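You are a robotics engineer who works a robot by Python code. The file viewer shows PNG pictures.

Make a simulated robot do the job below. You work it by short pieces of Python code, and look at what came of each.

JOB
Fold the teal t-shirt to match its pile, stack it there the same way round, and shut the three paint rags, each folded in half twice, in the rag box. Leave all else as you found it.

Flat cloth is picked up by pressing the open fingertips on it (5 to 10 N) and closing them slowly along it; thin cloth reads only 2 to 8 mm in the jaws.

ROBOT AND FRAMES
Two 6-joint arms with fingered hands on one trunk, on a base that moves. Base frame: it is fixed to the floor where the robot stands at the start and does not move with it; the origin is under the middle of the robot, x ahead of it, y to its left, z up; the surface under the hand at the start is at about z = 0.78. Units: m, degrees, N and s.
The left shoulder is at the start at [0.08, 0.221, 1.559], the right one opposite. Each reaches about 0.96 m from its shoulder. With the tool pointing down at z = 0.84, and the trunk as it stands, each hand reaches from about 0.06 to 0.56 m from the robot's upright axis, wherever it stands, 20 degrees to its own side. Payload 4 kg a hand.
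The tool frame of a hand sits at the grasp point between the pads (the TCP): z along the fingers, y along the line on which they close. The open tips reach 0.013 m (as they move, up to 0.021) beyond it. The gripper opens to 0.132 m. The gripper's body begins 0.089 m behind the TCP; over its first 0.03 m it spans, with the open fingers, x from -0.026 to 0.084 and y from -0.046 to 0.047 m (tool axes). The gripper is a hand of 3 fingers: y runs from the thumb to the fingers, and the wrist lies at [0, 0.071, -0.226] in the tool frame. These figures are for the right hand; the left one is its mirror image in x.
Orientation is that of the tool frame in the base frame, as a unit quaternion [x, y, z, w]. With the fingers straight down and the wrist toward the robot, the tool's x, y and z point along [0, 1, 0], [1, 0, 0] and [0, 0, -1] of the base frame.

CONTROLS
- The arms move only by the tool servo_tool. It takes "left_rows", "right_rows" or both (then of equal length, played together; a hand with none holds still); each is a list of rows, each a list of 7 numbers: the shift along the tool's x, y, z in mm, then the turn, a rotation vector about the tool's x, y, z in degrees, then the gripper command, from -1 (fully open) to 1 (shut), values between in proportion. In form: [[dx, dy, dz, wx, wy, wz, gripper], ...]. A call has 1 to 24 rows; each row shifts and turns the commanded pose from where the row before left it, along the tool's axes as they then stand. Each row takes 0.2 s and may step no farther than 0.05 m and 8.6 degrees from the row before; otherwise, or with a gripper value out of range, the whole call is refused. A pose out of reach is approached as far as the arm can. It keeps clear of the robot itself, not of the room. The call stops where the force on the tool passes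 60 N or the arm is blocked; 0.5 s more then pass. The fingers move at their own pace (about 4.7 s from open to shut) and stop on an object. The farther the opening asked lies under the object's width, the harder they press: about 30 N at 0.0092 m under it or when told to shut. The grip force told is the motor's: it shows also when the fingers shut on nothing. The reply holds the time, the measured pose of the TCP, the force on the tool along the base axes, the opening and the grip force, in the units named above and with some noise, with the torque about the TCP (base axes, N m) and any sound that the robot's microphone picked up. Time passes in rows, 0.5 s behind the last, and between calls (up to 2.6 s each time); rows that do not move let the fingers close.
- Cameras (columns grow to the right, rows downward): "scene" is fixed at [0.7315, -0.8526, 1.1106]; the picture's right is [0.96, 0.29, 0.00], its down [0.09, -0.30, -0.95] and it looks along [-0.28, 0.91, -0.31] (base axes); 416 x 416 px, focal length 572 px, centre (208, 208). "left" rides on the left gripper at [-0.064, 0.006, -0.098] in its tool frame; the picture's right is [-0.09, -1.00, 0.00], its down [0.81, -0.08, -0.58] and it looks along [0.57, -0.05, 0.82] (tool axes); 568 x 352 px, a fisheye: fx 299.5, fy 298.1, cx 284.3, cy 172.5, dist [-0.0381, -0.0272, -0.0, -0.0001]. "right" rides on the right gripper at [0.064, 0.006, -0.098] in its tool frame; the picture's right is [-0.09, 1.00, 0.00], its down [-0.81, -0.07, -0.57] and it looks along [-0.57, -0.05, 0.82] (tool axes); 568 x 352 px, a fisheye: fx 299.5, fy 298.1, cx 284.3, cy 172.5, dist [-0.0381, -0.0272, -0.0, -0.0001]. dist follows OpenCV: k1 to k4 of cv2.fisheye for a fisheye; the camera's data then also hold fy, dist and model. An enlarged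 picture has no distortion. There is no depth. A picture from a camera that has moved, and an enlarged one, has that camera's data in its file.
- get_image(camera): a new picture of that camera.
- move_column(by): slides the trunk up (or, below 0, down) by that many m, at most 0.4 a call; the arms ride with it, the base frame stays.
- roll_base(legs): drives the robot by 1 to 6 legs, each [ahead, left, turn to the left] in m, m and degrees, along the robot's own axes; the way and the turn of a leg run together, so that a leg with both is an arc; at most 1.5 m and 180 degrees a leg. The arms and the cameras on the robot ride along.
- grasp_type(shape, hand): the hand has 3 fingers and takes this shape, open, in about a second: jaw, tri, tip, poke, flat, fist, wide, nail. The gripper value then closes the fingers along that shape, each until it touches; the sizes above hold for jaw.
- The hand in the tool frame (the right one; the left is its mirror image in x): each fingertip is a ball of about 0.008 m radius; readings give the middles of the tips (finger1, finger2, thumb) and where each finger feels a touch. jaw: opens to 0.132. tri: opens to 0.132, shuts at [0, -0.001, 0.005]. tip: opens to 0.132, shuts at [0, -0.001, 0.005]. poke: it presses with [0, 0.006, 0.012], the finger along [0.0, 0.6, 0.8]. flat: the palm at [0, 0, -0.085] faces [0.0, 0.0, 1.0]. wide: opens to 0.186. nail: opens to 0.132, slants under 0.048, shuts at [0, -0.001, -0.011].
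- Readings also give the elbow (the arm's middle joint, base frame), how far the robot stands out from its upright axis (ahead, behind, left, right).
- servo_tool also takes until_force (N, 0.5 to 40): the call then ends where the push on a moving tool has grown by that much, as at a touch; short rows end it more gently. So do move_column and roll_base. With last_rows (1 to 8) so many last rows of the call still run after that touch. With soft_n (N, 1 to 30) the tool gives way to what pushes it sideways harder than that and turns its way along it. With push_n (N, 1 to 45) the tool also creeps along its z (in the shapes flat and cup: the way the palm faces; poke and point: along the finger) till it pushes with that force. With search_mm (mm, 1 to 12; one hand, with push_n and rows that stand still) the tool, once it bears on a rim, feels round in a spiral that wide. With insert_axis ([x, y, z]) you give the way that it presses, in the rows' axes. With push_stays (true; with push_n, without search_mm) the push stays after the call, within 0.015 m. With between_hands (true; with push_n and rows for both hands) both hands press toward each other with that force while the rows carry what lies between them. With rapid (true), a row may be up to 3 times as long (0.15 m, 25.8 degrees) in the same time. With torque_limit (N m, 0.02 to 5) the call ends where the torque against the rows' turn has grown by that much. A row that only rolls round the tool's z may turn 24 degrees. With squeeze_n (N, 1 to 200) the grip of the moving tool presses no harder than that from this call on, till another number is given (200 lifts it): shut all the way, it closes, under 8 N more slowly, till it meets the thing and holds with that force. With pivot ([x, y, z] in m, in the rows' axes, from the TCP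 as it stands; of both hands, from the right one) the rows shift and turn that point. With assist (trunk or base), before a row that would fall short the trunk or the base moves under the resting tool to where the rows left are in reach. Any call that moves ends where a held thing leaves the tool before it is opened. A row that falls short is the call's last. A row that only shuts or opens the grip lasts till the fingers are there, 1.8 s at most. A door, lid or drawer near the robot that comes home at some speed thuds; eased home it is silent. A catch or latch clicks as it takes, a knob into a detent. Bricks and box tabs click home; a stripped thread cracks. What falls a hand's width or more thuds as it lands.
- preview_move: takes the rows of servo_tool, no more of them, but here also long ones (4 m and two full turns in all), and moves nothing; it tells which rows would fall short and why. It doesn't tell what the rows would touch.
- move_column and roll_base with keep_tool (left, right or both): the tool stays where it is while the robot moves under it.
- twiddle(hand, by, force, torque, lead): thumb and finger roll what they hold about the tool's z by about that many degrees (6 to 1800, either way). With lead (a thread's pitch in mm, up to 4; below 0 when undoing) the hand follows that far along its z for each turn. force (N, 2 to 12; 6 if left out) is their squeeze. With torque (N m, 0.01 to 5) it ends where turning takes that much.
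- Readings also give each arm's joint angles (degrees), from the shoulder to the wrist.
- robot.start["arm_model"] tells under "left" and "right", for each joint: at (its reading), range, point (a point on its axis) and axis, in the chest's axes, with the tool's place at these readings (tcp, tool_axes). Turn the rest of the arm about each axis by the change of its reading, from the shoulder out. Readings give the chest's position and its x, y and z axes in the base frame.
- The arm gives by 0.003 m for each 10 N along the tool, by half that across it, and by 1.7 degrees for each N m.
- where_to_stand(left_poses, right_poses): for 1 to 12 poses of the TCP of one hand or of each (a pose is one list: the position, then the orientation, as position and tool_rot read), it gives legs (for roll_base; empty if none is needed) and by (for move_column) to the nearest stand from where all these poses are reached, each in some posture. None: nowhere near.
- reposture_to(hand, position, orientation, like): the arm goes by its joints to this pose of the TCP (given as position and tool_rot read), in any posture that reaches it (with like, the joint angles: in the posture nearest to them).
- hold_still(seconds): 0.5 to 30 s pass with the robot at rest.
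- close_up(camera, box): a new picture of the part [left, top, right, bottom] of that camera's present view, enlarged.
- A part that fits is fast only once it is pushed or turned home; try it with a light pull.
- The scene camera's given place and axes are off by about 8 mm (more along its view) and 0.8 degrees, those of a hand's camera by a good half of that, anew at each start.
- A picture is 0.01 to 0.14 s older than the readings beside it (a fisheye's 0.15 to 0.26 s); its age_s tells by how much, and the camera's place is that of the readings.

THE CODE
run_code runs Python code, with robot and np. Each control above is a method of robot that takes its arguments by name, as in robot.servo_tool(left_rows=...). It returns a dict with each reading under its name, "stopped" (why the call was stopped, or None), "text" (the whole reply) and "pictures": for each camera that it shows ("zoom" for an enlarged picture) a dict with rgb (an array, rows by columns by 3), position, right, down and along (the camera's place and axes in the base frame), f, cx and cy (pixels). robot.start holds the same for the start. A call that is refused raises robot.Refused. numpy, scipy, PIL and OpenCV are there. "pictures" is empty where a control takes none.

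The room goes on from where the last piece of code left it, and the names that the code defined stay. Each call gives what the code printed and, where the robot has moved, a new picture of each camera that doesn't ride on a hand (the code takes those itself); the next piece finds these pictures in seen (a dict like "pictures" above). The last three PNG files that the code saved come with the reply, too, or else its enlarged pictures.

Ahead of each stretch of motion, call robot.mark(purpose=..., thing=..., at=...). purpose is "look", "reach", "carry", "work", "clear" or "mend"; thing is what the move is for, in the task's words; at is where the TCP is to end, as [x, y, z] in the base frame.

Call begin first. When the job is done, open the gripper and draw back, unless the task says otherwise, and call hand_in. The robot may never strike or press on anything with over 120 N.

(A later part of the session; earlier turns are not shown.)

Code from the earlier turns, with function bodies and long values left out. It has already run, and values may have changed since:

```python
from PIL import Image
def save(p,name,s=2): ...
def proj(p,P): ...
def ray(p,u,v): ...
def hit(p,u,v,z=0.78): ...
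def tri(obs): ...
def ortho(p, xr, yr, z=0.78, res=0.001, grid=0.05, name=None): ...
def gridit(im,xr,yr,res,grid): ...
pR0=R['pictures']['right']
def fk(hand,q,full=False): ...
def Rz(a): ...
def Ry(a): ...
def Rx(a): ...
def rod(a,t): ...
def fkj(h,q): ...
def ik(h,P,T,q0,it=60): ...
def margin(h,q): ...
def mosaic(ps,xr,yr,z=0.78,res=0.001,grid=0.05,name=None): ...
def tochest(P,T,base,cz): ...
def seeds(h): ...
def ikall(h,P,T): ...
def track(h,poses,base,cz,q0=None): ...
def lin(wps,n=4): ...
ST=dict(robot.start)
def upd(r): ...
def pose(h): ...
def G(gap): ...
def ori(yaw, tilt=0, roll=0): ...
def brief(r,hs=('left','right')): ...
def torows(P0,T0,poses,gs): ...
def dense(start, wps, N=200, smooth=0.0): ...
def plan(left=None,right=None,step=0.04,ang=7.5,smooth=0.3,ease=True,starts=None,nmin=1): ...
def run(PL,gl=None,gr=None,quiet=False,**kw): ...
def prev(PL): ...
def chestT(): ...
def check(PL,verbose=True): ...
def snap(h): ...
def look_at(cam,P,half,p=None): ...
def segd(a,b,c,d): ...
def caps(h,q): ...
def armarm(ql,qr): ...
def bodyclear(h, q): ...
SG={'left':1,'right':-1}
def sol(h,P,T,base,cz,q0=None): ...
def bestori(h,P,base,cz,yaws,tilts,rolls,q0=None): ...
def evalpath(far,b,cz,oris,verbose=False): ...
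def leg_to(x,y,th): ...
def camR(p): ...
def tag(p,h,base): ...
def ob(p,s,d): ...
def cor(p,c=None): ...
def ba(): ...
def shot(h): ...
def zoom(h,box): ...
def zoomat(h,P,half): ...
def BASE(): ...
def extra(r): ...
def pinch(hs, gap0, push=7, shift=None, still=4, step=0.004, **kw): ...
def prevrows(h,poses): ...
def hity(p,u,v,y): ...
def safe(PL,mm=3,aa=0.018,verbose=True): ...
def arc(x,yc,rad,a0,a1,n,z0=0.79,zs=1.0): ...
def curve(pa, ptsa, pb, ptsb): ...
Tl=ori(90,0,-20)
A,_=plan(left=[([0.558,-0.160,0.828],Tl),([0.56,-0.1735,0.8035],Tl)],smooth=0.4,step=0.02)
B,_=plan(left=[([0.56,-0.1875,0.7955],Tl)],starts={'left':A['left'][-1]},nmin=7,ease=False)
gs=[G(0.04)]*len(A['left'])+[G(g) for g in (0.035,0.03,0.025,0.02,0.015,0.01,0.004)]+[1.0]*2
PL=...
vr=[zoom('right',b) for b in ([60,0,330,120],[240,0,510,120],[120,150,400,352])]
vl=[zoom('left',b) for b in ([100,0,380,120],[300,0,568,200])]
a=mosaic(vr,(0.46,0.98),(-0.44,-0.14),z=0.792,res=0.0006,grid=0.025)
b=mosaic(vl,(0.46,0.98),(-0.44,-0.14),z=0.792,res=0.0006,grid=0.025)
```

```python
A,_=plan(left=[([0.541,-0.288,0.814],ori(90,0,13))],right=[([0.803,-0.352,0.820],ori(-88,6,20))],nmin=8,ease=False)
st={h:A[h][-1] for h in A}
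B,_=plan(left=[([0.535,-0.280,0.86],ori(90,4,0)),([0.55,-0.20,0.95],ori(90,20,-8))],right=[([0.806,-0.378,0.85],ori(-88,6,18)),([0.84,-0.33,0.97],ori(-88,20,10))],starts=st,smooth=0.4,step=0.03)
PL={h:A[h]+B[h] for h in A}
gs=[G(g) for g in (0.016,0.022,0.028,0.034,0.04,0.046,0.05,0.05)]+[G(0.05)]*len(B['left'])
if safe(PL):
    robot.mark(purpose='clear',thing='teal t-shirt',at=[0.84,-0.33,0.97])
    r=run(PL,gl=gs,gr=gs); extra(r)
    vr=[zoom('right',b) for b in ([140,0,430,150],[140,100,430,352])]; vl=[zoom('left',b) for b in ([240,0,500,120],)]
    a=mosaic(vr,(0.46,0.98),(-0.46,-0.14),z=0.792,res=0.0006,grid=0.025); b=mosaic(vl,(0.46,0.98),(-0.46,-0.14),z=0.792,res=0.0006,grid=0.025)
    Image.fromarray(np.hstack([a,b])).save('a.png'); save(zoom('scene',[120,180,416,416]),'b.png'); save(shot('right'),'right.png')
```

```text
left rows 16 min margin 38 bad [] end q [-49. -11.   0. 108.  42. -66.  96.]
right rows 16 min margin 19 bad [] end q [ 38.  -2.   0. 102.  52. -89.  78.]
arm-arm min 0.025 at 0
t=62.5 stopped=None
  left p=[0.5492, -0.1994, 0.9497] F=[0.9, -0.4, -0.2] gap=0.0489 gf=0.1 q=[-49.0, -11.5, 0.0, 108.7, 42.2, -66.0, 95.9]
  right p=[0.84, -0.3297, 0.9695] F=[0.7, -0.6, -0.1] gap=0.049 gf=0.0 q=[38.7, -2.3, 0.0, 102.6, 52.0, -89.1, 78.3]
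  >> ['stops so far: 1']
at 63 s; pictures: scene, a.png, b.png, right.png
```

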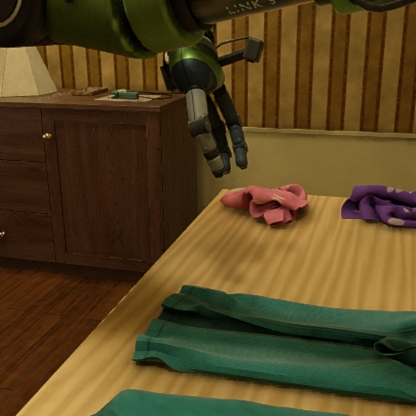

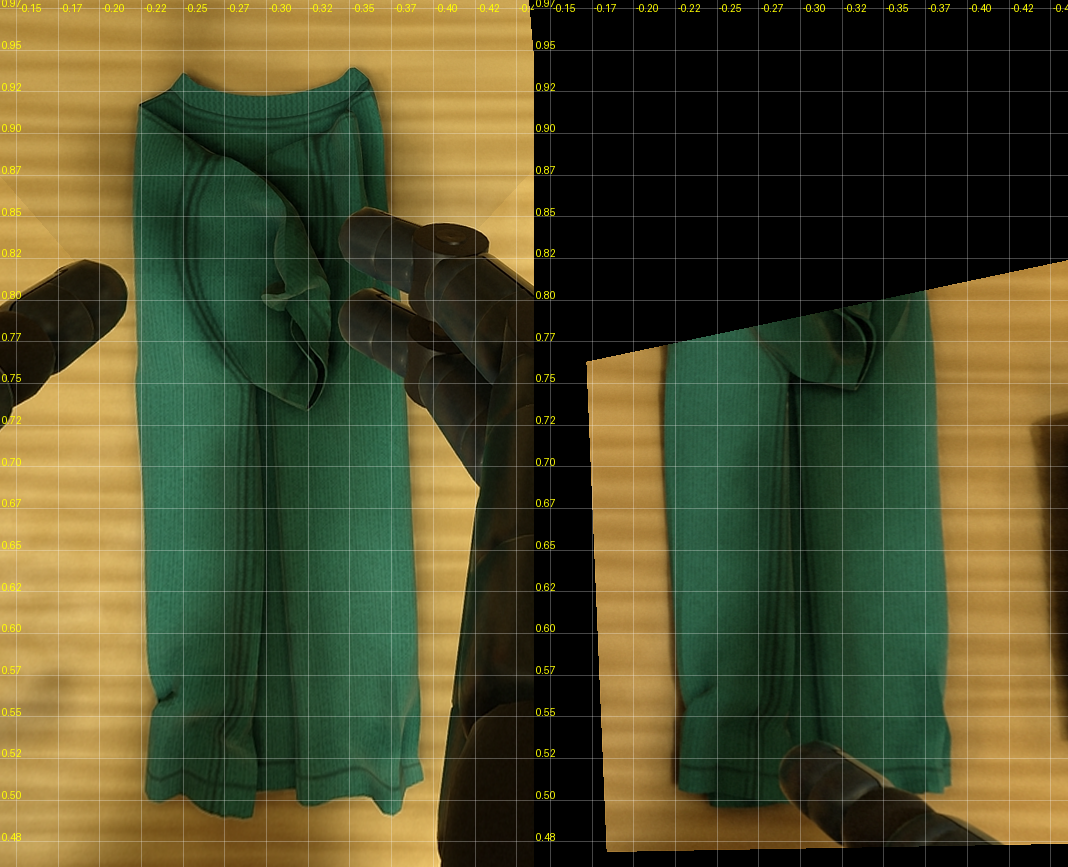

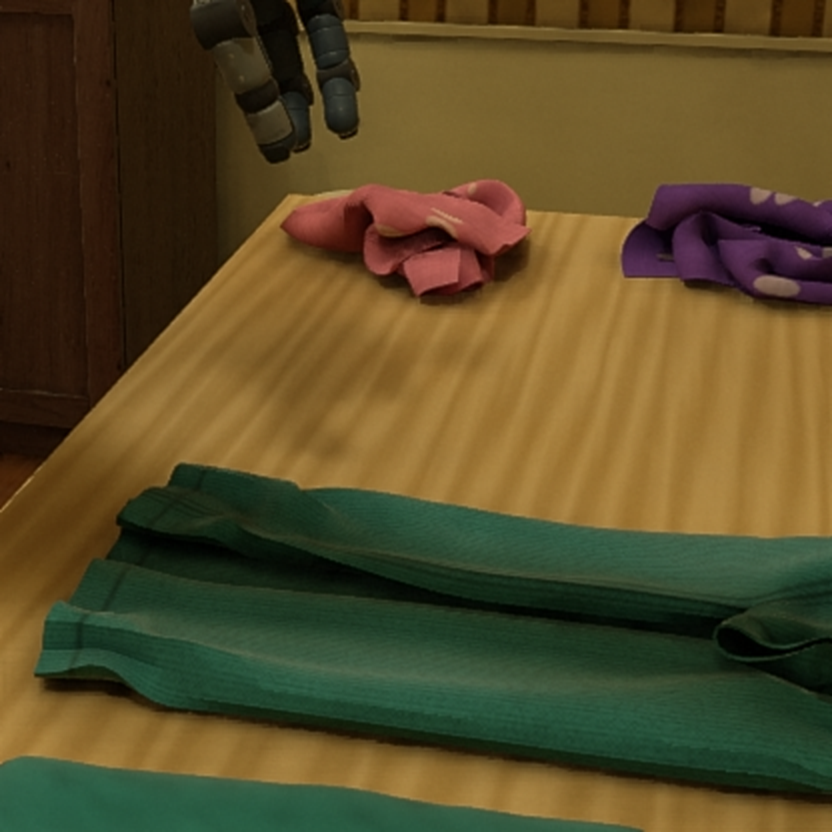

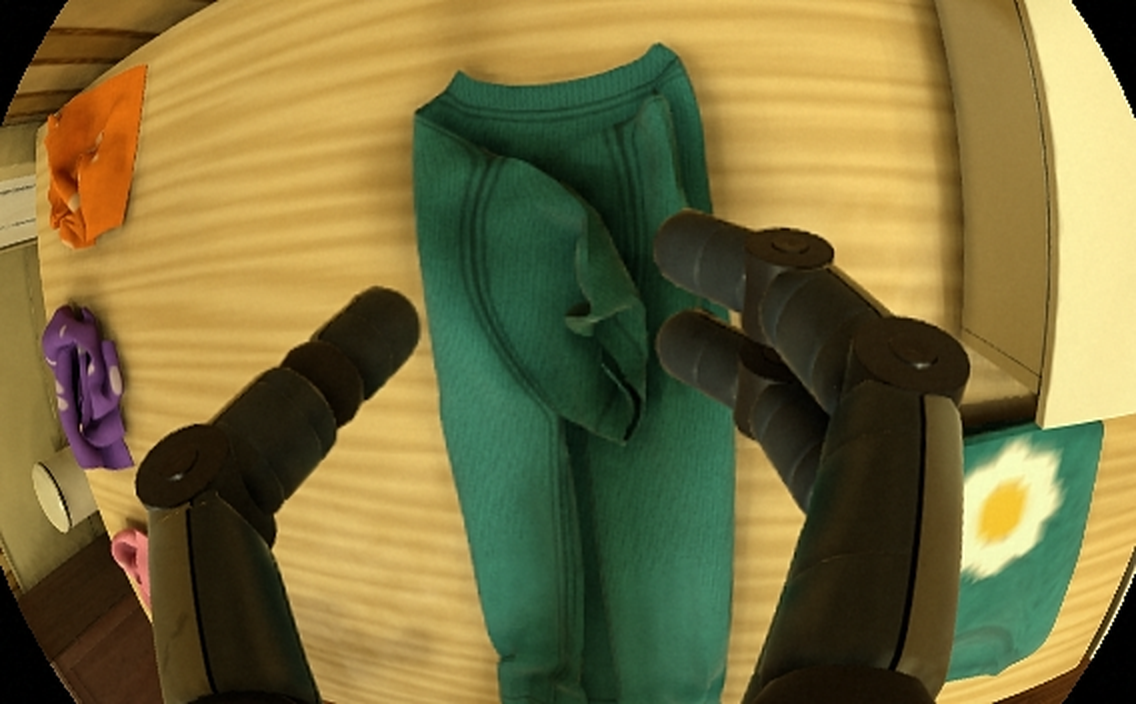

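```python
# knuckle places of the thumb in the tool frame, from the hand camera
cam=dict(position=np.array([0.064,0.006,-0.098]),right=np.array([-0.09,1.0,0.0]),down=np.array([-0.81,-0.07,-0.57]),along=np.array([-0.57,-0.05,0.82]),f=299.5,fy=298.1,cx=284.3,cy=172.5,dist=pR0['dist'],model='fisheye')
for nm,uv in (('open',(163,473)),('0.05',(175,470)),('shut',(248,438))):
    w=ray(cam,uv[0]/2,uv[1]/2); print(nm,cam['position']+w*(0.011-0.064)/w[0])
def fold3(tend=65,n=10,yl=-0.237,yr=-0.356,rl=12):
    W={'left':[],'right':[]}
    for k,a in enumerate(np.radians(np.linspace(0,168,n+1))):
        x=0.718+0.177*np.cos(a); z=0.795+0.17*np.sin(a); t=tend*min(1,(k/n)*1.15); dy=-0.012*k/n
        W['left'].append((np.array([x,yl+dy,z]),Ry(-t)@ori(90,0,-rl))); W['right'].append((np.array([x,yr+dy,z]),Ry(-t)@ori(-90,0,rl)))
    return W
def evalW(W,b,cz,verbose=False):
    Q={};M={}
    for h in W:
        q=None;Q[h]=[];M[h]=[]
        for P,T in W[h]:
            if q is None:
                Pc,Tc=tochest(P,T,b,cz); c=[x for x in ikall(h,Pc,Tc) if x[3]>16 and x[5]<0]
                q=max(c,key=lambda x:margin(h,x)) if c else None
            q,m=sol(h,P,T,b,cz,q);Q[h].append(q);M[h].append(m)
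    aa=[armarm(a,c) for a,c in zip(Q['left'],Q['right'])] if len(W)==2 else [1]
    if verbose:
        for h in W: print(h,np.round(M[h]),np.round(Q[h][0]),np.round(Q[h][-1]))
        print(np.round(aa,3))
    return round(min(min(M[h]) for h in M)),round(min(aa),3)
for tend in (45,65):
  for bx in (0.18,0.22,0.26):
    print(tend,bx,[ (cz,evalW(fold3(tend),(bx,-0.30,0),cz)) for cz in (1.30,1.35,1.40,1.45)])
```

```text
open [ 0.011  -0.0627 -0.0485]
0.05 [ 0.011  -0.0602 -0.0477]
shut [ 0.011  -0.0481 -0.0402]
45 0.18 [(1.3, (5, np.float64(0.039))), (1.35, (-78, np.float64(0.039))), (1.4, (-22, np.float64(0.039))), (1.45, (-193, np.float64(0.039)))]
45 0.22 [(1.3, (1, np.float64(0.039))), (1.35, (8, np.float64(0.039))), (1.4, (-12, np.float64(0.037))), (1.45, (-21, np.float64(0.039)))]
45 0.26 [(1.3, (-13, np.float64(0.039))), (1.35, (4, np.float64(0.039))), (1.4, (11, np.float64(0.039))), (1.45, (4, np.float64(0.039)))]
65 0.18 [(1.3, (7, np.float64(0.039))), (1.35, (-78, np.float64(0.039))), (1.4, (-22, np.float64(0.039))), (1.45, (-193, np.float64(0.029)))]
65 0.22 [(1.3, (2, np.float64(0.039))), (1.35, (10, np.float64(0.039))), (1.4, (-12, np.float64(0.037))), (1.45, (-21, np.float64(0.039)))]
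65 0.26 [(1.3, (-53, np.float64(0.036))), (1.35, (-14, np.float64(0.038))), (1.4, (-46, np.float64(0.024))), (1.45, (-139, np.float64(-0.027)))]
at 63 s; pictures: none, as the robot has not moved
```

```python
for bx in (0.21,0.225,0.24):
    print(bx,[ (cz,evalW(fold3(65,rl=15),(bx,-0.30,0),cz)[0]) for cz in (1.31,1.33,1.35,1.37,1.39)])
evalW(fold3(65,rl=15),(0.225,-0.30,0),1.35,True)
evalW(fold3(75,rl=15),(0.225,-0.30,0),1.35,True)
b=(0.225,-0.30,0); W=fold3(65,rl=15); q=None
for P,T in W['right']:
    q,m=sol('right',P,T,b,1.35,q); pts=fkj('right',q)[3]; print(np.round(q),'elbow',pts[2].round(2),'wrist',pts[4].round(2))
```

```text
0.21 [(1.31, 6), (1.33, 9), (1.35, 12), (1.37, 8), (1.39, -52)]
0.225 [(1.31, 4), (1.33, 7), (1.35, 10), (1.37, 13), (1.39, 11)]
0.24 [(1.31, 3), (1.33, 6), (1.35, 9), (1.37, 12), (1.39, 15)]
left [28. 28. 27. 26. 28. 20. 13. 10. 14. 21. 21.] [ -3.  38.   0.  44.  55. -83.  85.] [-35. -45.   0. 117.  97. -22.   8.]
right [28. 29. 27. 26. 28. 20. 12. 10. 14. 20. 20.] [ -4.  38.   0.  44.  56. -83.  85.] [-22. -46.   0. 117.  93. -35.   8.]
[0.039 0.039 0.039 0.039 0.039 0.039 0.039 0.039 0.039 0.039 0.039]
left [28. 29. 28. 29. 30. 19. 13. 12. 18. 21. 22.] [ -3.  38.   0.  44.  55. -83.  85.] [-41. -44.   0. 110. 134. -20. -36.]
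right [28. 29. 28. 28. 30. 19. 13. 12. 18. 20. 21.] [ -4.  38.   0.  44.  56. -83.  85.] [-26. -45.   0. 110. 114. -33. -20.]
[0.039 0.039 0.039 0.039 0.039 0.039 0.039 0.039 0.039 0.039 0.039]
[ -4.  38.   0.  44.  56. -83.  85.] elbow [ 0.34 -0.2  -0.27] wrist [ 0.67 -0.18 -0.36]
[ -4.  29.   0.  67.  55. -86.  91.] elbow [ 0.29 -0.21 -0.31] wrist [ 0.64 -0.18 -0.31]
[ -4.  22.   0.  85.  54. -88.  94.] elbow [ 0.25 -0.21 -0.33] wrist [ 0.59 -0.19 -0.27]
[ -4.  14.   0. 101.  53. -89.  95.] elbow [ 0.21 -0.21 -0.35] wrist [ 0.53 -0.19 -0.24]
[ -5.   6.   0. 115.  53. -87.  93.] elbow [ 0.15 -0.21 -0.37] wrist [ 0.46 -0.19 -0.23]
[ -6.  -5.   0. 127.  52. -83.  88.] elbow [ 0.08 -0.22 -0.38] wrist [ 0.39 -0.19 -0.23]
[ -7. -18.   0. 135.  52. -75.  79.] elbow [-0.   -0.23 -0.37] wrist [ 0.32 -0.19 -0.25]
[ -9. -31.   0. 137.  56. -63.  64.] elbow [-0.08 -0.25 -0.34] wrist [ 0.25 -0.19 -0.28]
[-13. -41.   0. 133.  66. -49.  43.] elbow [-0.14 -0.27 -0.31] wrist [ 0.2  -0.19 -0.33]
[-18. -46.   0. 125.  81. -39.  21.] elbow [-0.16 -0.3  -0.29] wrist [ 0.16 -0.19 -0.39]
[-22. -46.   0. 117.  93. -35.   8.] elbow [-0.15 -0.31 -0.29] wrist [ 0.14 -0.19 -0.44]
at 63 s; pictures: none, as the robot has not moved
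```

```python
robot.mark(purpose='reach',thing='teal t-shirt shoulders',at=[0.90,-0.35,0.98])
r=upd(robot.roll_base(legs=[leg_to(0.232,-0.30,0)],keep_tool='both')); brief(r); extra(r); print(ST['robot x, y, heading'],ST['chest position'])
PL,_=plan(left=[([0.80,-0.19,0.985],ori(90,10,-14)),([0.885,-0.228,0.98],ori(90,3,-15))],right=[([0.89,-0.355,0.98],ori(-90,8,14)),([0.905,-0.364,0.98],ori(-90,3,15))],smooth=0.5,step=0.04)
if safe(PL):
    r=run(PL,gl=G(0.035),gr=G(0.035)); extra(r)
    vr=[zoom('right',b) for b in ([100,0,380,130],)]; vl=[zoom('left',b) for b in ([180,0,460,130],)]
    a=mosaic(vr,(0.76,0.98),(-0.42,-0.18),z=0.792,res=0.0005,grid=0.02); b=mosaic(vl,(0.76,0.98),(-0.42,-0.18),z=0.792,res=0.0005,grid=0.02)
    Image.fromarray(np.hstack([a,b])).save('a.png'); save(shot('right'),'right.png')
```

```text
t=67.4 stopped=None
  left p=[0.5483, -0.1969, 0.95] F=[1.3, -0.2, -0.4] gap=0.0489 gf=0.0 q=[-5.9, -34.9, 0.0, 124.4, 49.0, -69.8, 80.2]
  right p=[0.8403, -0.3254, 0.9704] F=[0.2, -2.0, 0.6] gap=0.049 gf=0.1 q=[-11.1, 12.1, 0.0, 85.4, 47.1, -72.4, 88.9]
  >> ['stops so far: 1']
[0.2319, -0.3045, 0.3] [0.2344, -0.3029, 1.5198]
left rows 10 min margin 24 bad [] end q [ -2.  30.   0.  60.  55. -86.  89.]
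right rows 10 min margin 31 bad [] end q [ -3.  34.   0.  53.  55. -84.  88.]
arm-arm min 0.057 at 9
t=70.6 stopped=None
  left p=[0.8851, -0.2283, 0.98] F=[-0.2, -0.2, -0.5] gap=0.0347 gf=0.0 q=[-2.4, 29.0, 0.0, 62.5, 54.9, -86.7, 90.4]
  right p=[0.9051, -0.3642, 0.9796] F=[-0.4, -0.7, 0.8] gap=0.0364 gf=0.0 q=[-2.9, 32.6, 0.0, 56.5, 55.0, -84.3, 88.9]
  >> ['stops so far: 1']
at 71 s; pictures: scene, a.png, right.png
```

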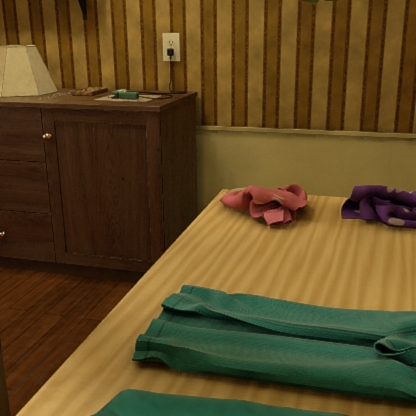

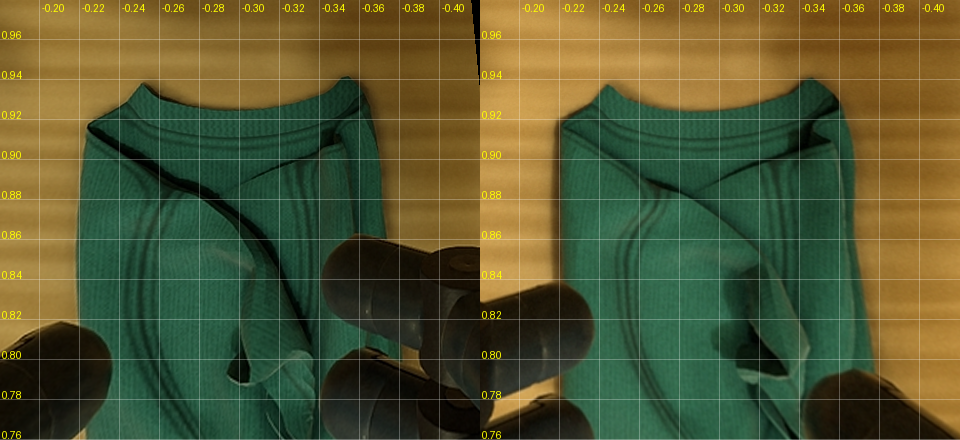

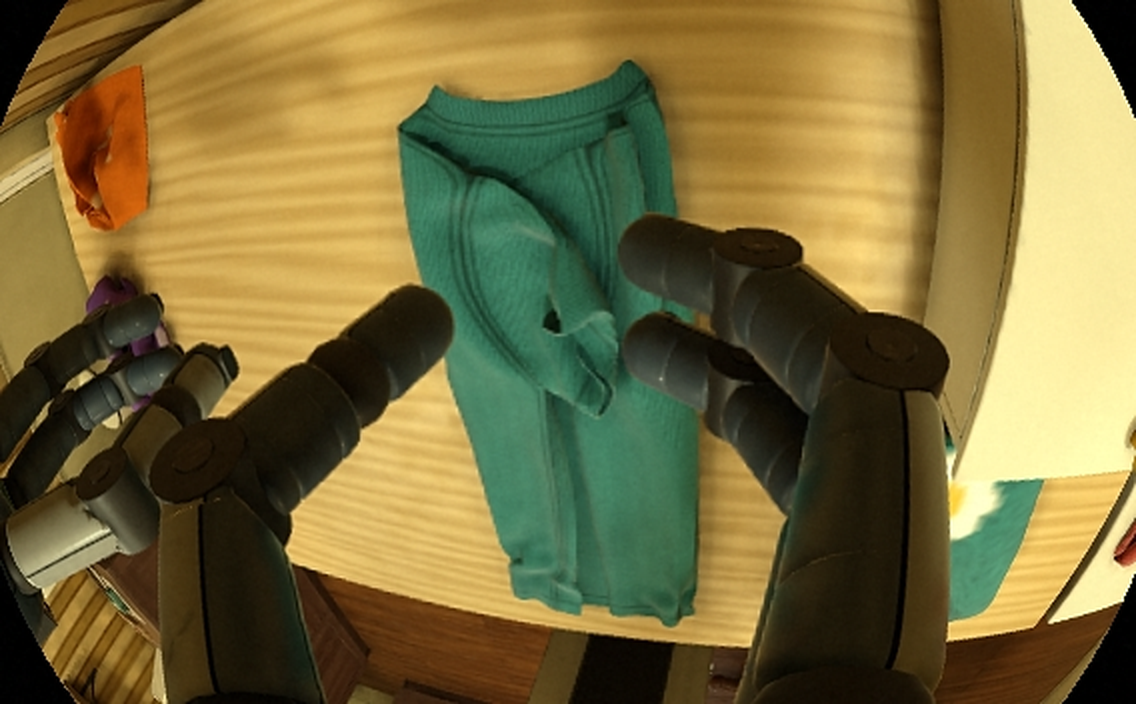

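```python
robot.mark(purpose='reach',thing='teal t-shirt shoulders',at=[0.907,-0.3555,0.80])
r=upd(robot.move_column(by=-0.145)); brief(r); extra(r); print(ST['chest position'])
PL,_=plan(left=[([0.888,-0.2345,0.800],ori(90,1,-12))],right=[([0.907,-0.3555,0.800],ori(-90,1,12))],step=0.015)
print(safe(PL))
```

```text
t=73.1 stopped=None
  left p=[0.8849, -0.2288, 0.8349] F=[0.1, -0.6, 0.3] gap=0.0347 gf=0.0 q=[-2.4, 29.2, 0.0, 62.2, 54.9, -86.6, 90.3]
  right p=[0.9044, -0.3647, 0.835] F=[-0.2, -0.2, 0.8] gap=0.0364 gf=0.0 q=[-2.9, 32.6, 0.0, 56.4, 55.0, -84.3, 88.9]
  >> ['stops so far: 1']
[0.2368, -0.3033, 1.3749]
left rows 4 min margin 29 bad [] end q [ -4.  34.   0.  50.  52. -82.  86.]
right rows 4 min margin 26 bad [] end q [ -5.  38.   0.  42.  53. -79.  84.]
arm-arm min 0.043 at 3
True
at 73 s; pictures: scene
```

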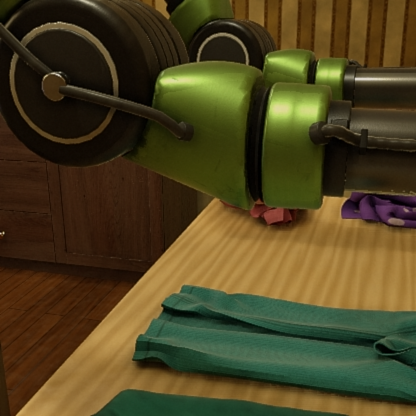

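```python
r=run(PL); extra(r)
if not r['stopped'] and max(abs(np.array(ST['left_wrist_force'])).max(),abs(np.array(ST['right_wrist_force'])).max())<10:
    r=pinch(('left','right'),0.035,push=5,step=0.006,still=3,shift={'left':[0,0,-0.003],'right':[0,0,-0.003]})
save(shot('left'),'left.png'); save(shot('right'),'right.png')
```

```text
t=74.9 stopped=None
  left p=[0.8884, -0.2343, 0.7996] F=[-0.1, -0.6, 1.0] gap=0.0347 gf=0.1 q=[-4.0, 32.6, 0.0, 51.7, 52.2, -82.6, 87.0]
  right p=[0.9074, -0.3559, 0.7999] F=[-0.4, -0.2, 0.8] gap=0.0364 gf=0.1 q=[-4.7, 37.3, 0.0, 43.7, 52.8, -79.7, 85.3]
  >> ['stops so far: 1']
t=79.1 stopped=None
  left p=[0.8882, -0.2361, 0.7926] F=[-0.3, -0.6, 4.9] gap=0.01 gf=29.9 q=[-4.2, 33.2, 0.0, 49.4, 52.5, -81.5, 85.7]
  right p=[0.9079, -0.3547, 0.7928] F=[0.2, -0.2, 4.5] gap=0.0097 gf=30.1 q=[-4.8, 38.3, 0.0, 40.5, 53.1, -78.3, 83.7]
  >> ['stops so far: 1']
   left [[-0.0115, 0.0073, 0.0024], [0.0121, 0.0071, 0.003], [-0.0001, -0.0064, 0.0005]]
   right [[0.0121, 0.0061, 0.0026], [-0.0119, 0.0082, 0.0032], [-0.0003, -0.0096, 0.0014]]
at 79 s; pictures: scene, left.png, right.png
```

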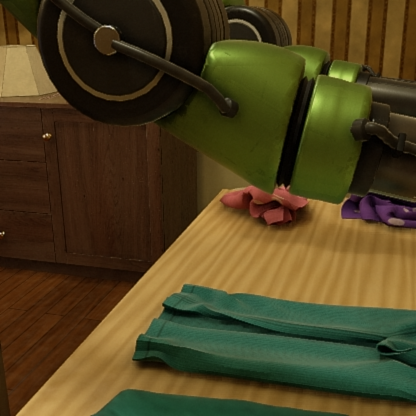

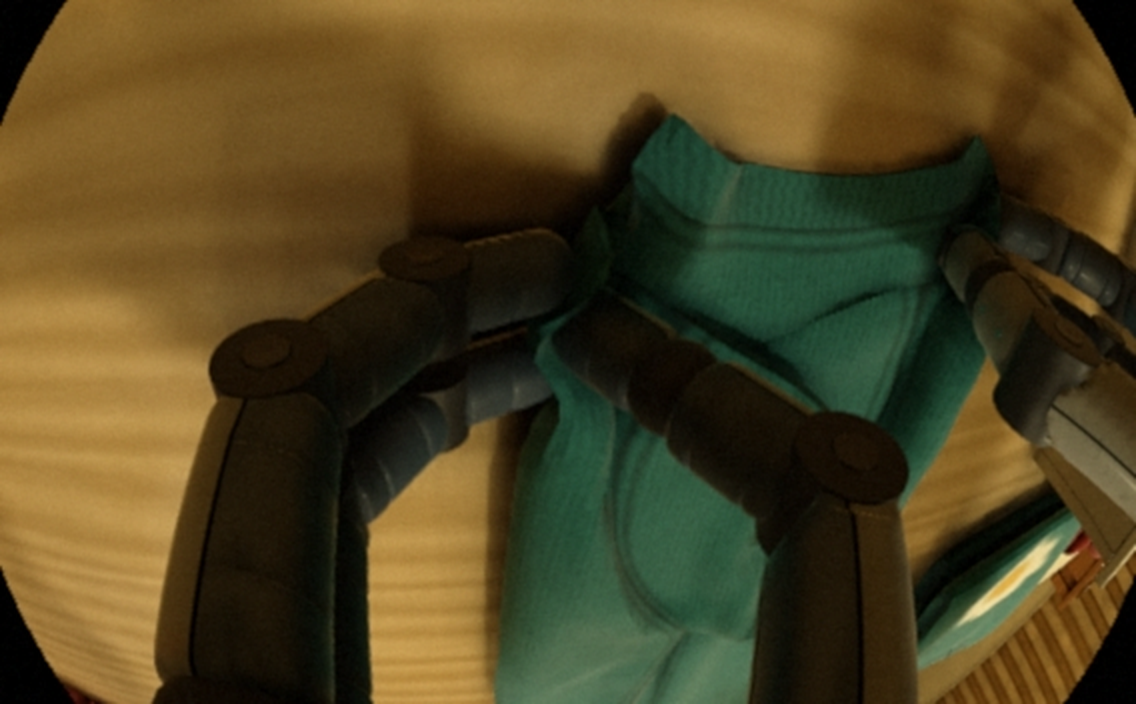

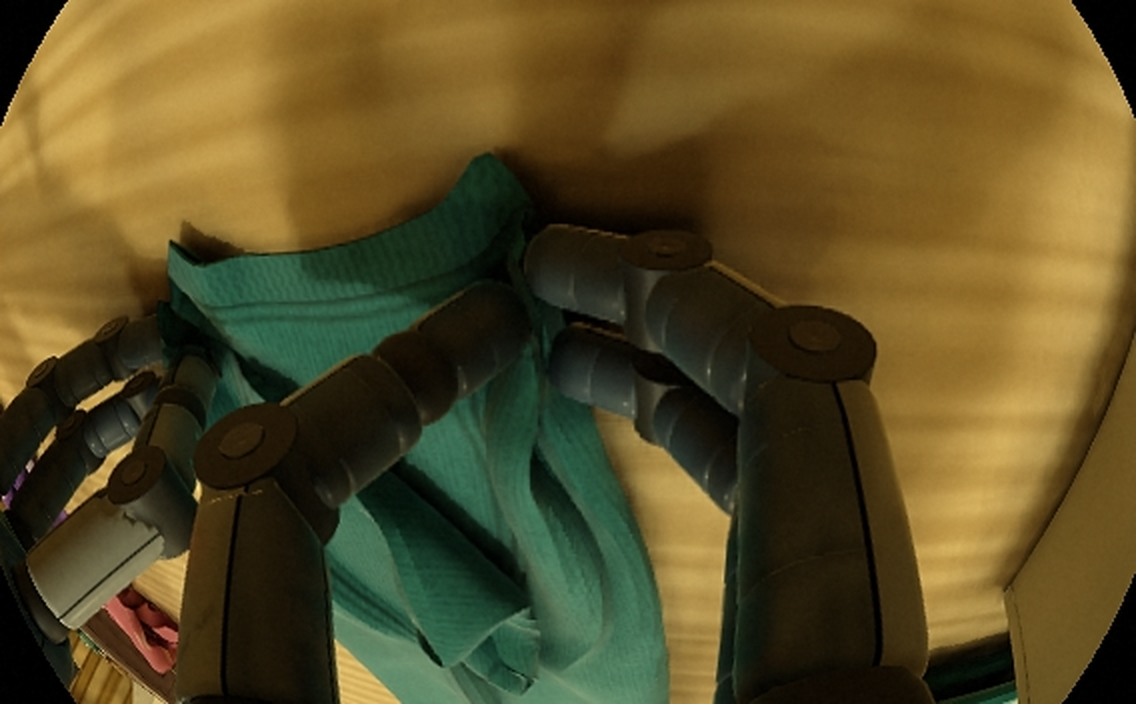

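```python
def f3(a):
    k=a/168; t=1+69*min(1,k*1.1); s=np.sin(np.radians(a)); c_=np.cos(np.radians(a)); dy=-0.012*k
    return (np.array([0.72+0.168*c_,-0.236+dy,0.7928+0.165*s]),Ry(-t)@ori(90,0,-12)),(np.array([0.72+0.188*c_,-0.3547+dy,0.7928+0.183*s]),Ry(-t)@ori(-90,0,12))
angs=[3]+list(np.linspace(9,135,18))
PL={'left':[f3(a)[0] for a in angs],'right':[f3(a)[1] for a in angs]}
if safe(PL):
    robot.mark(purpose='work',thing='teal t-shirt',at=list(map(float,PL['right'][-1][0])))
    r=run(PL); extra(r)
    save(shot('left'),'left.png'); save(shot('right'),'right.png'); save(shot('scene'),'a.png')
```

```text
left rows 19 min margin 14 bad [] end q [-24. -41.   0. 127.  65. -33.  42.]
right rows 19 min margin 10 bad [] end q [-24. -45.   0. 131.  65. -33.  42.]
arm-arm min 0.040 at 12
t=84.6 stopped=None
  left p=[0.6003, -0.2442, 0.9079] F=[1.5, -0.8, 0.6] gap=0.0093 gf=29.8 q=[-22.9, -41.7, 0.0, 127.0, 67.4, -34.6, 39.1]
  right p=[0.5859, -0.3654, 0.9209] F=[1.2, -3.1, 1.1] gap=0.0095 gf=29.9 q=[-24.3, -44.9, 0.0, 130.4, 65.6, -32.7, 41.2]
  >> ['stops so far: 1']
at 85 s; pictures: scene, left.png, right.png, a.png
```

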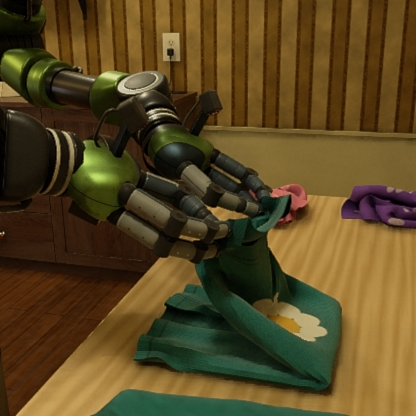

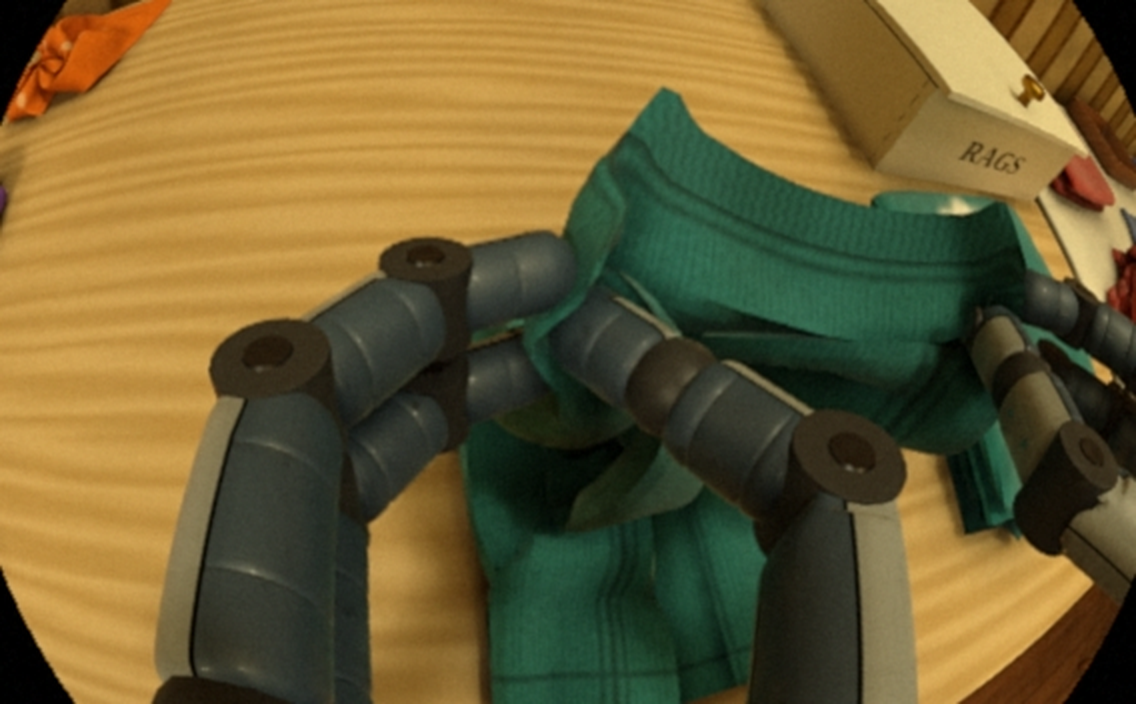

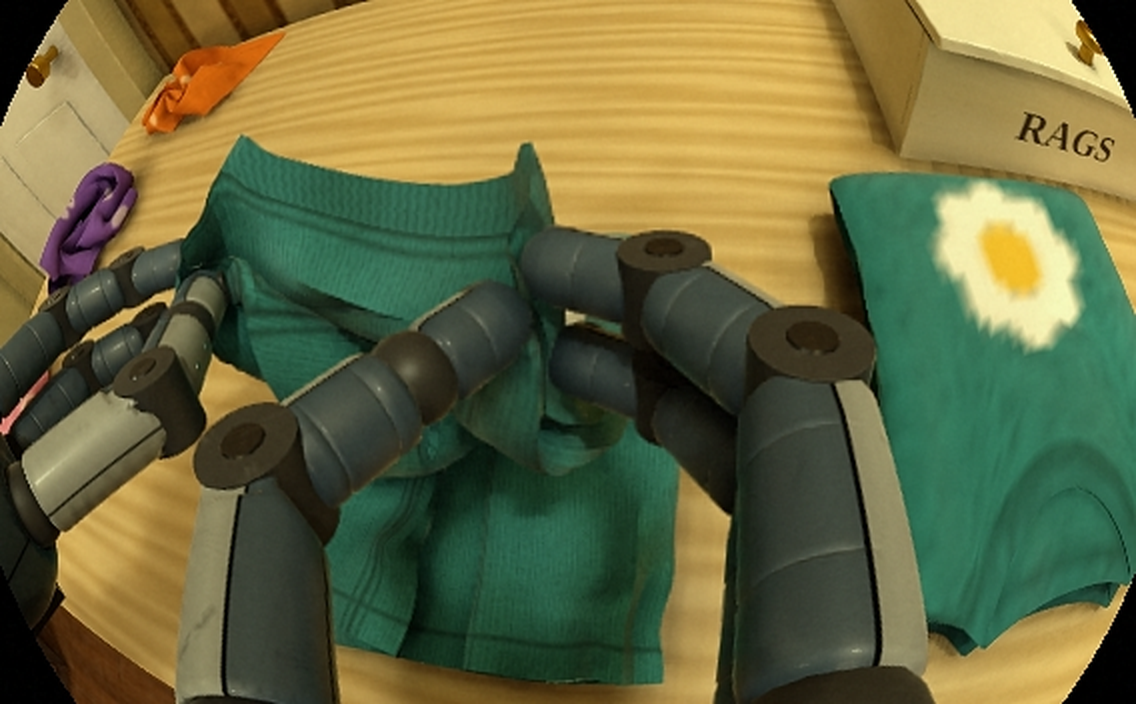

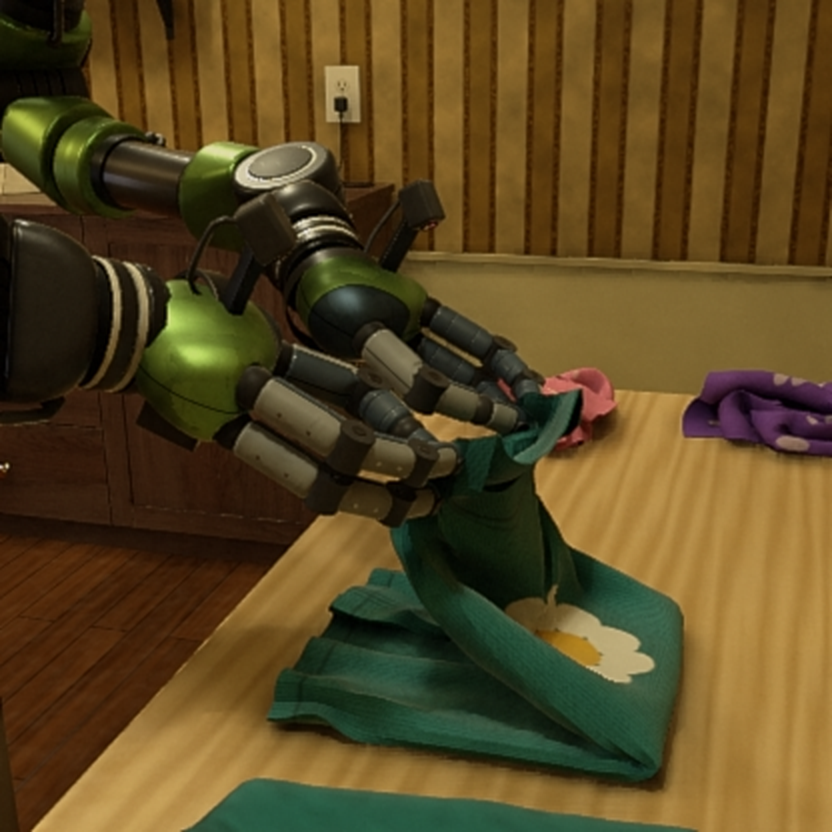

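```python
ps=shot('scene')
for uv,z in (((329,386),0.785),((341,305),0.80),((341,340),0.80),((134,359),0.785),((283,322),0.81),((185,286),0.805)): print(uv,hit(ps,*uv,z))
save(zoom('scene',[120,180,360,416]),'a.png')
```

```text
(329, 386) [ 0.7028 -0.3815  0.785 ]
(341, 305) [ 0.7012 -0.2436  0.8   ]
(341, 340) [ 0.7078 -0.3209  0.8   ]
(134, 359) [ 0.5068 -0.3909  0.785 ]
(283, 322) [ 0.647  -0.3183  0.81  ]
(185, 286) [ 0.5146 -0.255   0.805 ]
at 85 s; pictures: a.png
```

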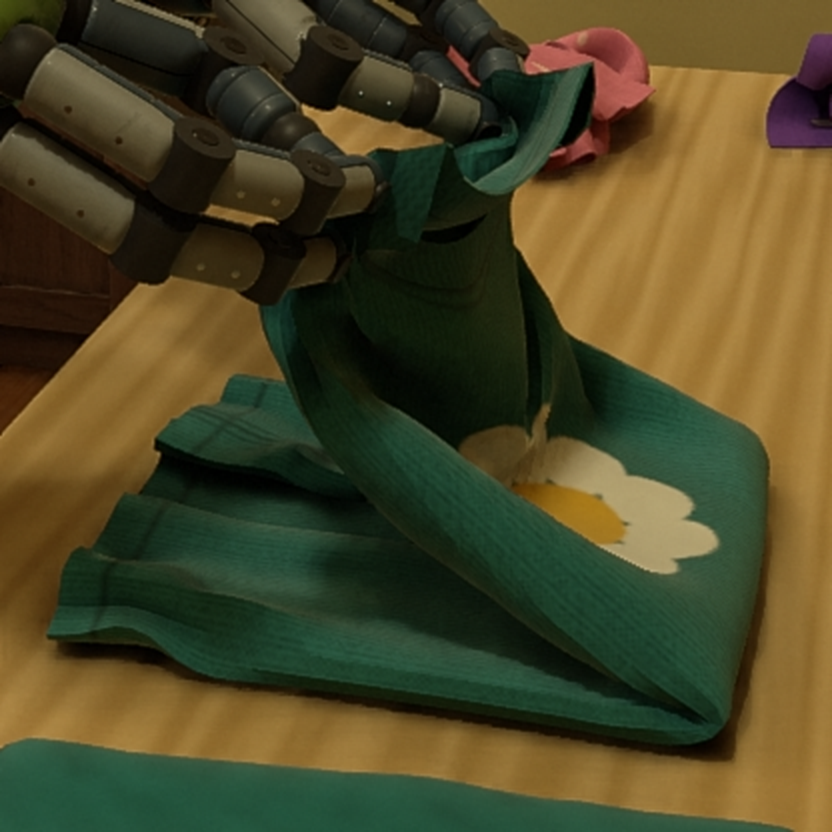

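```python
def o3(h,t,rl=12): return Ry(-t)@ori(90*SG[h],0,-rl*SG[h])
A,_=plan(left=[([0.563,-0.247,0.865],o3('left',70)),([0.543,-0.248,0.833],o3('left',74))],right=[([0.545,-0.368,0.872],o3('right',70)),([0.524,-0.370,0.835],o3('right',74))],smooth=0.5,step=0.014)
st={h:A[h][-1] for h in A}
B,_=plan(left=[([0.528,-0.232,0.831],o3('left',73))],right=[([0.509,-0.386,0.832],o3('right',73))],starts=st,nmin=6,ease=False)
st={h:B[h][-1] for h in A}
C,_=plan(left=[([0.485,-0.205,0.84],o3('left',62)),([0.49,-0.17,0.90],o3('left',35))],right=[([0.468,-0.41,0.842],o3('right',62)),([0.48,-0.44,0.90],o3('right',35))],starts=st,step=0.02,smooth=0.4)
PLall={h:A[h]+B[h]+C[h] for h in A}
print(len(A['left']),len(B['left']),len(C['left']),safe(PLall))
o=check(PLall,False); print(np.round([o['right'][i] for i in range(0,len(o['right']),2)])); print(np.round([bodyclear('right',q) for q in o['right']],2))
```

```text
left rows 23 min margin 0 bad [(7, np.float64(0.023)), (8, np.float64(0.217)), (9, np.float64(0.399)), (10, np.float64(0.088)), (11, np.float64(0.225)), (12, np.float64(0.103)), (13, np.float64(0.037)), (14, np.float64(0.164)), (15, np.float64(0.222)), (16, np.float64(0.056)), (17, np.float64(0.016)), (18, np.float64(0.002)), (19, np.float64(0.017)), (20, np.float64(0.148)), (21, np.float64(0.398)), (22, np.float64(0.405))] end q [  -2.  -55.    0.  147.  164.   90. -108.]
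right rows 23 min margin 0 bad [(6, np.float64(0.039)), (7, np.float64(0.172)), (8, np.float64(0.121)), (9, np.float64(0.228)), (10, np.float64(0.027)), (11, np.float64(0.137)), (12, np.float64(0.163)), (13, np.float64(0.139)), (14, np.float64(0.111)), (15, np.float64(0.063)), (20, np.float64(0.024)), (21, np.float64(0.154)), (22, np.float64(0.161))] end q [-107.  -66.    0.  140.  111.   68.   63.]
arm-arm min -0.048 at 8
NOT SAFE ['left hand would fall short: row 9, 19, 20, 21, 22, 23 (row 9: joint 4 at its end (1 is at the shoulder); short by 0.007 m and 1.0 degrees; the last pose is in reach with the trunk moved by -0.6 m; with assist the robot looks for a place from which the rows are in reach)', 'right hand would fall short: row 7, 8, 16, 19, 20, 21, 22, 23 (row 7: joint 4 at its end (1 is at the shoulder); short by 0.007 m and 1.0 degrees; the last pose is in reach with the trunk moved by -0.6 m; with assist the robot looks for a place from which the rows are in reach)'] [ 0.043  0.043  0.043  0.043  0.043  0.043  0.037  0.005 -0.048 -0.023  0.016 -0.028  0.005  0.033  0.001  0.026  0.093  0.119  0.135  0.145  0.195  0.279  0.29 ]
9 6 8 False
[[ -24.  -45.    0.  129.   68.  -32.   38.]
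 [ -31.  -47.    0.  124.   83.  -23.   21.]
 [ -41.  -48.    0.  118.  117.  -14.  -14.]
 [ -52.  -47.    0.  112.  164.  -14.  -68.]
 [ -59.  -46.    0.  107.  164.  -19.  -91.]
 [ -55.  -47.    0.  108.  164.  -19.  -75.]
 [ -62.  -48.    0.  105.  164.  -25.  -91.]
 [ -58.  -49.    0.  107.  164.  -22.  -82.]
 [  34.  -55.    0.  113.   80.  -81.  -12.]
 [ -30.  -59.    0.  122.  103.  -25.    3.]
 [-107.  -66.    0.  134.  107.   60.   51.]
 [-107.  -66.    0.  140.  111.   68.   63.]]
[ 0.07  0.07  0.08  0.09  0.1   0.11  0.11  0.12  0.12  0.12  0.11  0.12  0.12  0.12  0.12  0.11 -0.08 -0.01  0.08  0.11  0.1   0.07  0.07]
at 85 s; pictures: scene
```

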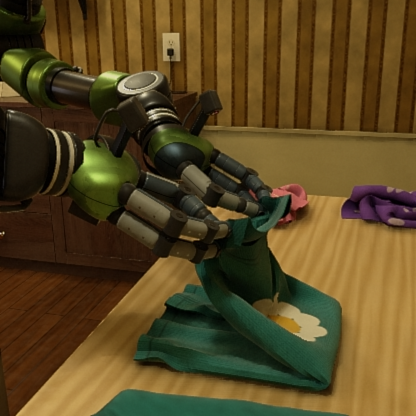

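```python
def mk(t,rl):
    A,_=plan(left=[([0.563,-0.247,0.865],o3('left',(t+63)/2,(rl+12)/2)),([0.543,-0.248,0.833],o3('left',t,rl))],right=[([0.545,-0.368,0.872],o3('right',(t+63)/2,(rl+12)/2)),([0.524,-0.370,0.835],o3('right',t,rl))],smooth=0.5,step=0.014)
    st={h:A[h][-1] for h in A}
    B,_=plan(left=[([0.528,-0.232,0.831],o3('left',t,rl+2))],right=[([0.509,-0.386,0.832],o3('right',t,rl+2))],starts=st,nmin=6,ease=False)
    return A,B
for t in (60,68,75):
    for rl in (15,20,25,30):
        A,B=mk(t,rl); P_={h:A[h]+B[h] for h in A}; o=check(P_,False)
        print(t,rl,[ (round(min(margin(h,q) for q in o[h])),round(min(abs(q[5]) for q in o[h])),round(min(bodyclear(h,q) for q in o[h]),2)) for h in o],np.round(o['right'][-1]))
```

```text
60 15 [(19, 25, np.float64(0.06)), (16, 25, np.float64(0.02))] [ -6. -50.   0. 116.  89. -51.   7.]
60 20 [(20, 34, np.float64(0.0)), (18, 34, np.float64(-0.08))] [ 19. -48.   0. 114.  80. -79.   5.]
60 25 [(21, 35, np.float64(-0.04)), (18, 35, np.float64(-0.08))] [ 29. -45.   0. 112.  76. -93.   4.]
60 30 [(21, 36, np.float64(-0.07)), (12, 35, np.float64(-0.08))] [  34.  -42.    0.  110.   75. -103.    4.]
68 15 [(19, 21, np.float64(0.06)), (16, 20, np.float64(0.03))] [-11. -50.   0. 111. 101. -48. -10.]
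68 20 [(21, 33, np.float64(0.0)), (18, 33, np.float64(-0.08))] [ 25. -48.   0. 110.  82. -84.  -8.]
68 25 [(21, 35, np.float64(-0.05)), (17, 34, np.float64(-0.08))] [ 35. -45.   0. 108.  77. -98.  -8.]
68 30 [(21, 36, np.float64(-0.08)), (10, 35, np.float64(-0.08))] [  38.  -42.    0.  106.   75. -105.   -8.]
75 15 [(19, 21, np.float64(0.06)), (0, 20, np.float64(0.05))] [-19. -49.   0. 106. 116. -43. -27.]
75 20 [(21, 31, np.float64(0.0)), (18, 31, np.float64(-0.08))] [ 31. -47.   0. 105.  82. -89. -18.]
75 25 [(21, 35, np.float64(-0.06)), (13, 34, np.float64(-0.08))] [  39.  -44.    0.  104.   76. -102.  -18.]
75 30 [(21, 35, np.float64(-0.08)), (7, 35, np.float64(-0.08))] [  41.  -41.    0.  103.   74. -108.  -17.]
at 85 s; pictures: none, as the robot has not moved
```

```python
A,B=mk(68,15)
if safe({h:A[h]+B[h] for h in A}):
    robot.mark(purpose='work',thing='teal t-shirt',at=[0.524,-0.370,0.835])
    r=run(A); extra(r)
    save(shot('left'),'left.png'); save(shot('right'),'right.png'); save(zoom('scene',[100,180,360,416]),'a.png')
```

```text
left rows 15 min margin 19 bad [] end q [-24. -47.   0. 110. 107. -36. -10.]
right rows 15 min margin 16 bad [] end q [-11. -50.   0. 111. 101. -48. -10.]
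arm-arm min 0.043 at 2
t=87.5 stopped=None
  left p=[0.5439, -0.2478, 0.8321] F=[1.4, -0.8, 0.1] gap=0.0093 gf=30.0 q=[-40.7, -44.4, 0.0, 110.6, 123.0, -19.1, -19.9]
  right p=[0.5245, -0.3698, 0.8348] F=[1.9, -3.0, 1.2] gap=0.0095 gf=29.5 q=[-45.9, -47.8, 0.0, 111.4, 141.9, -17.2, -37.4]
  >> ['stops so far: 1']
at 88 s; pictures: scene, left.png, right.png, a.png
```

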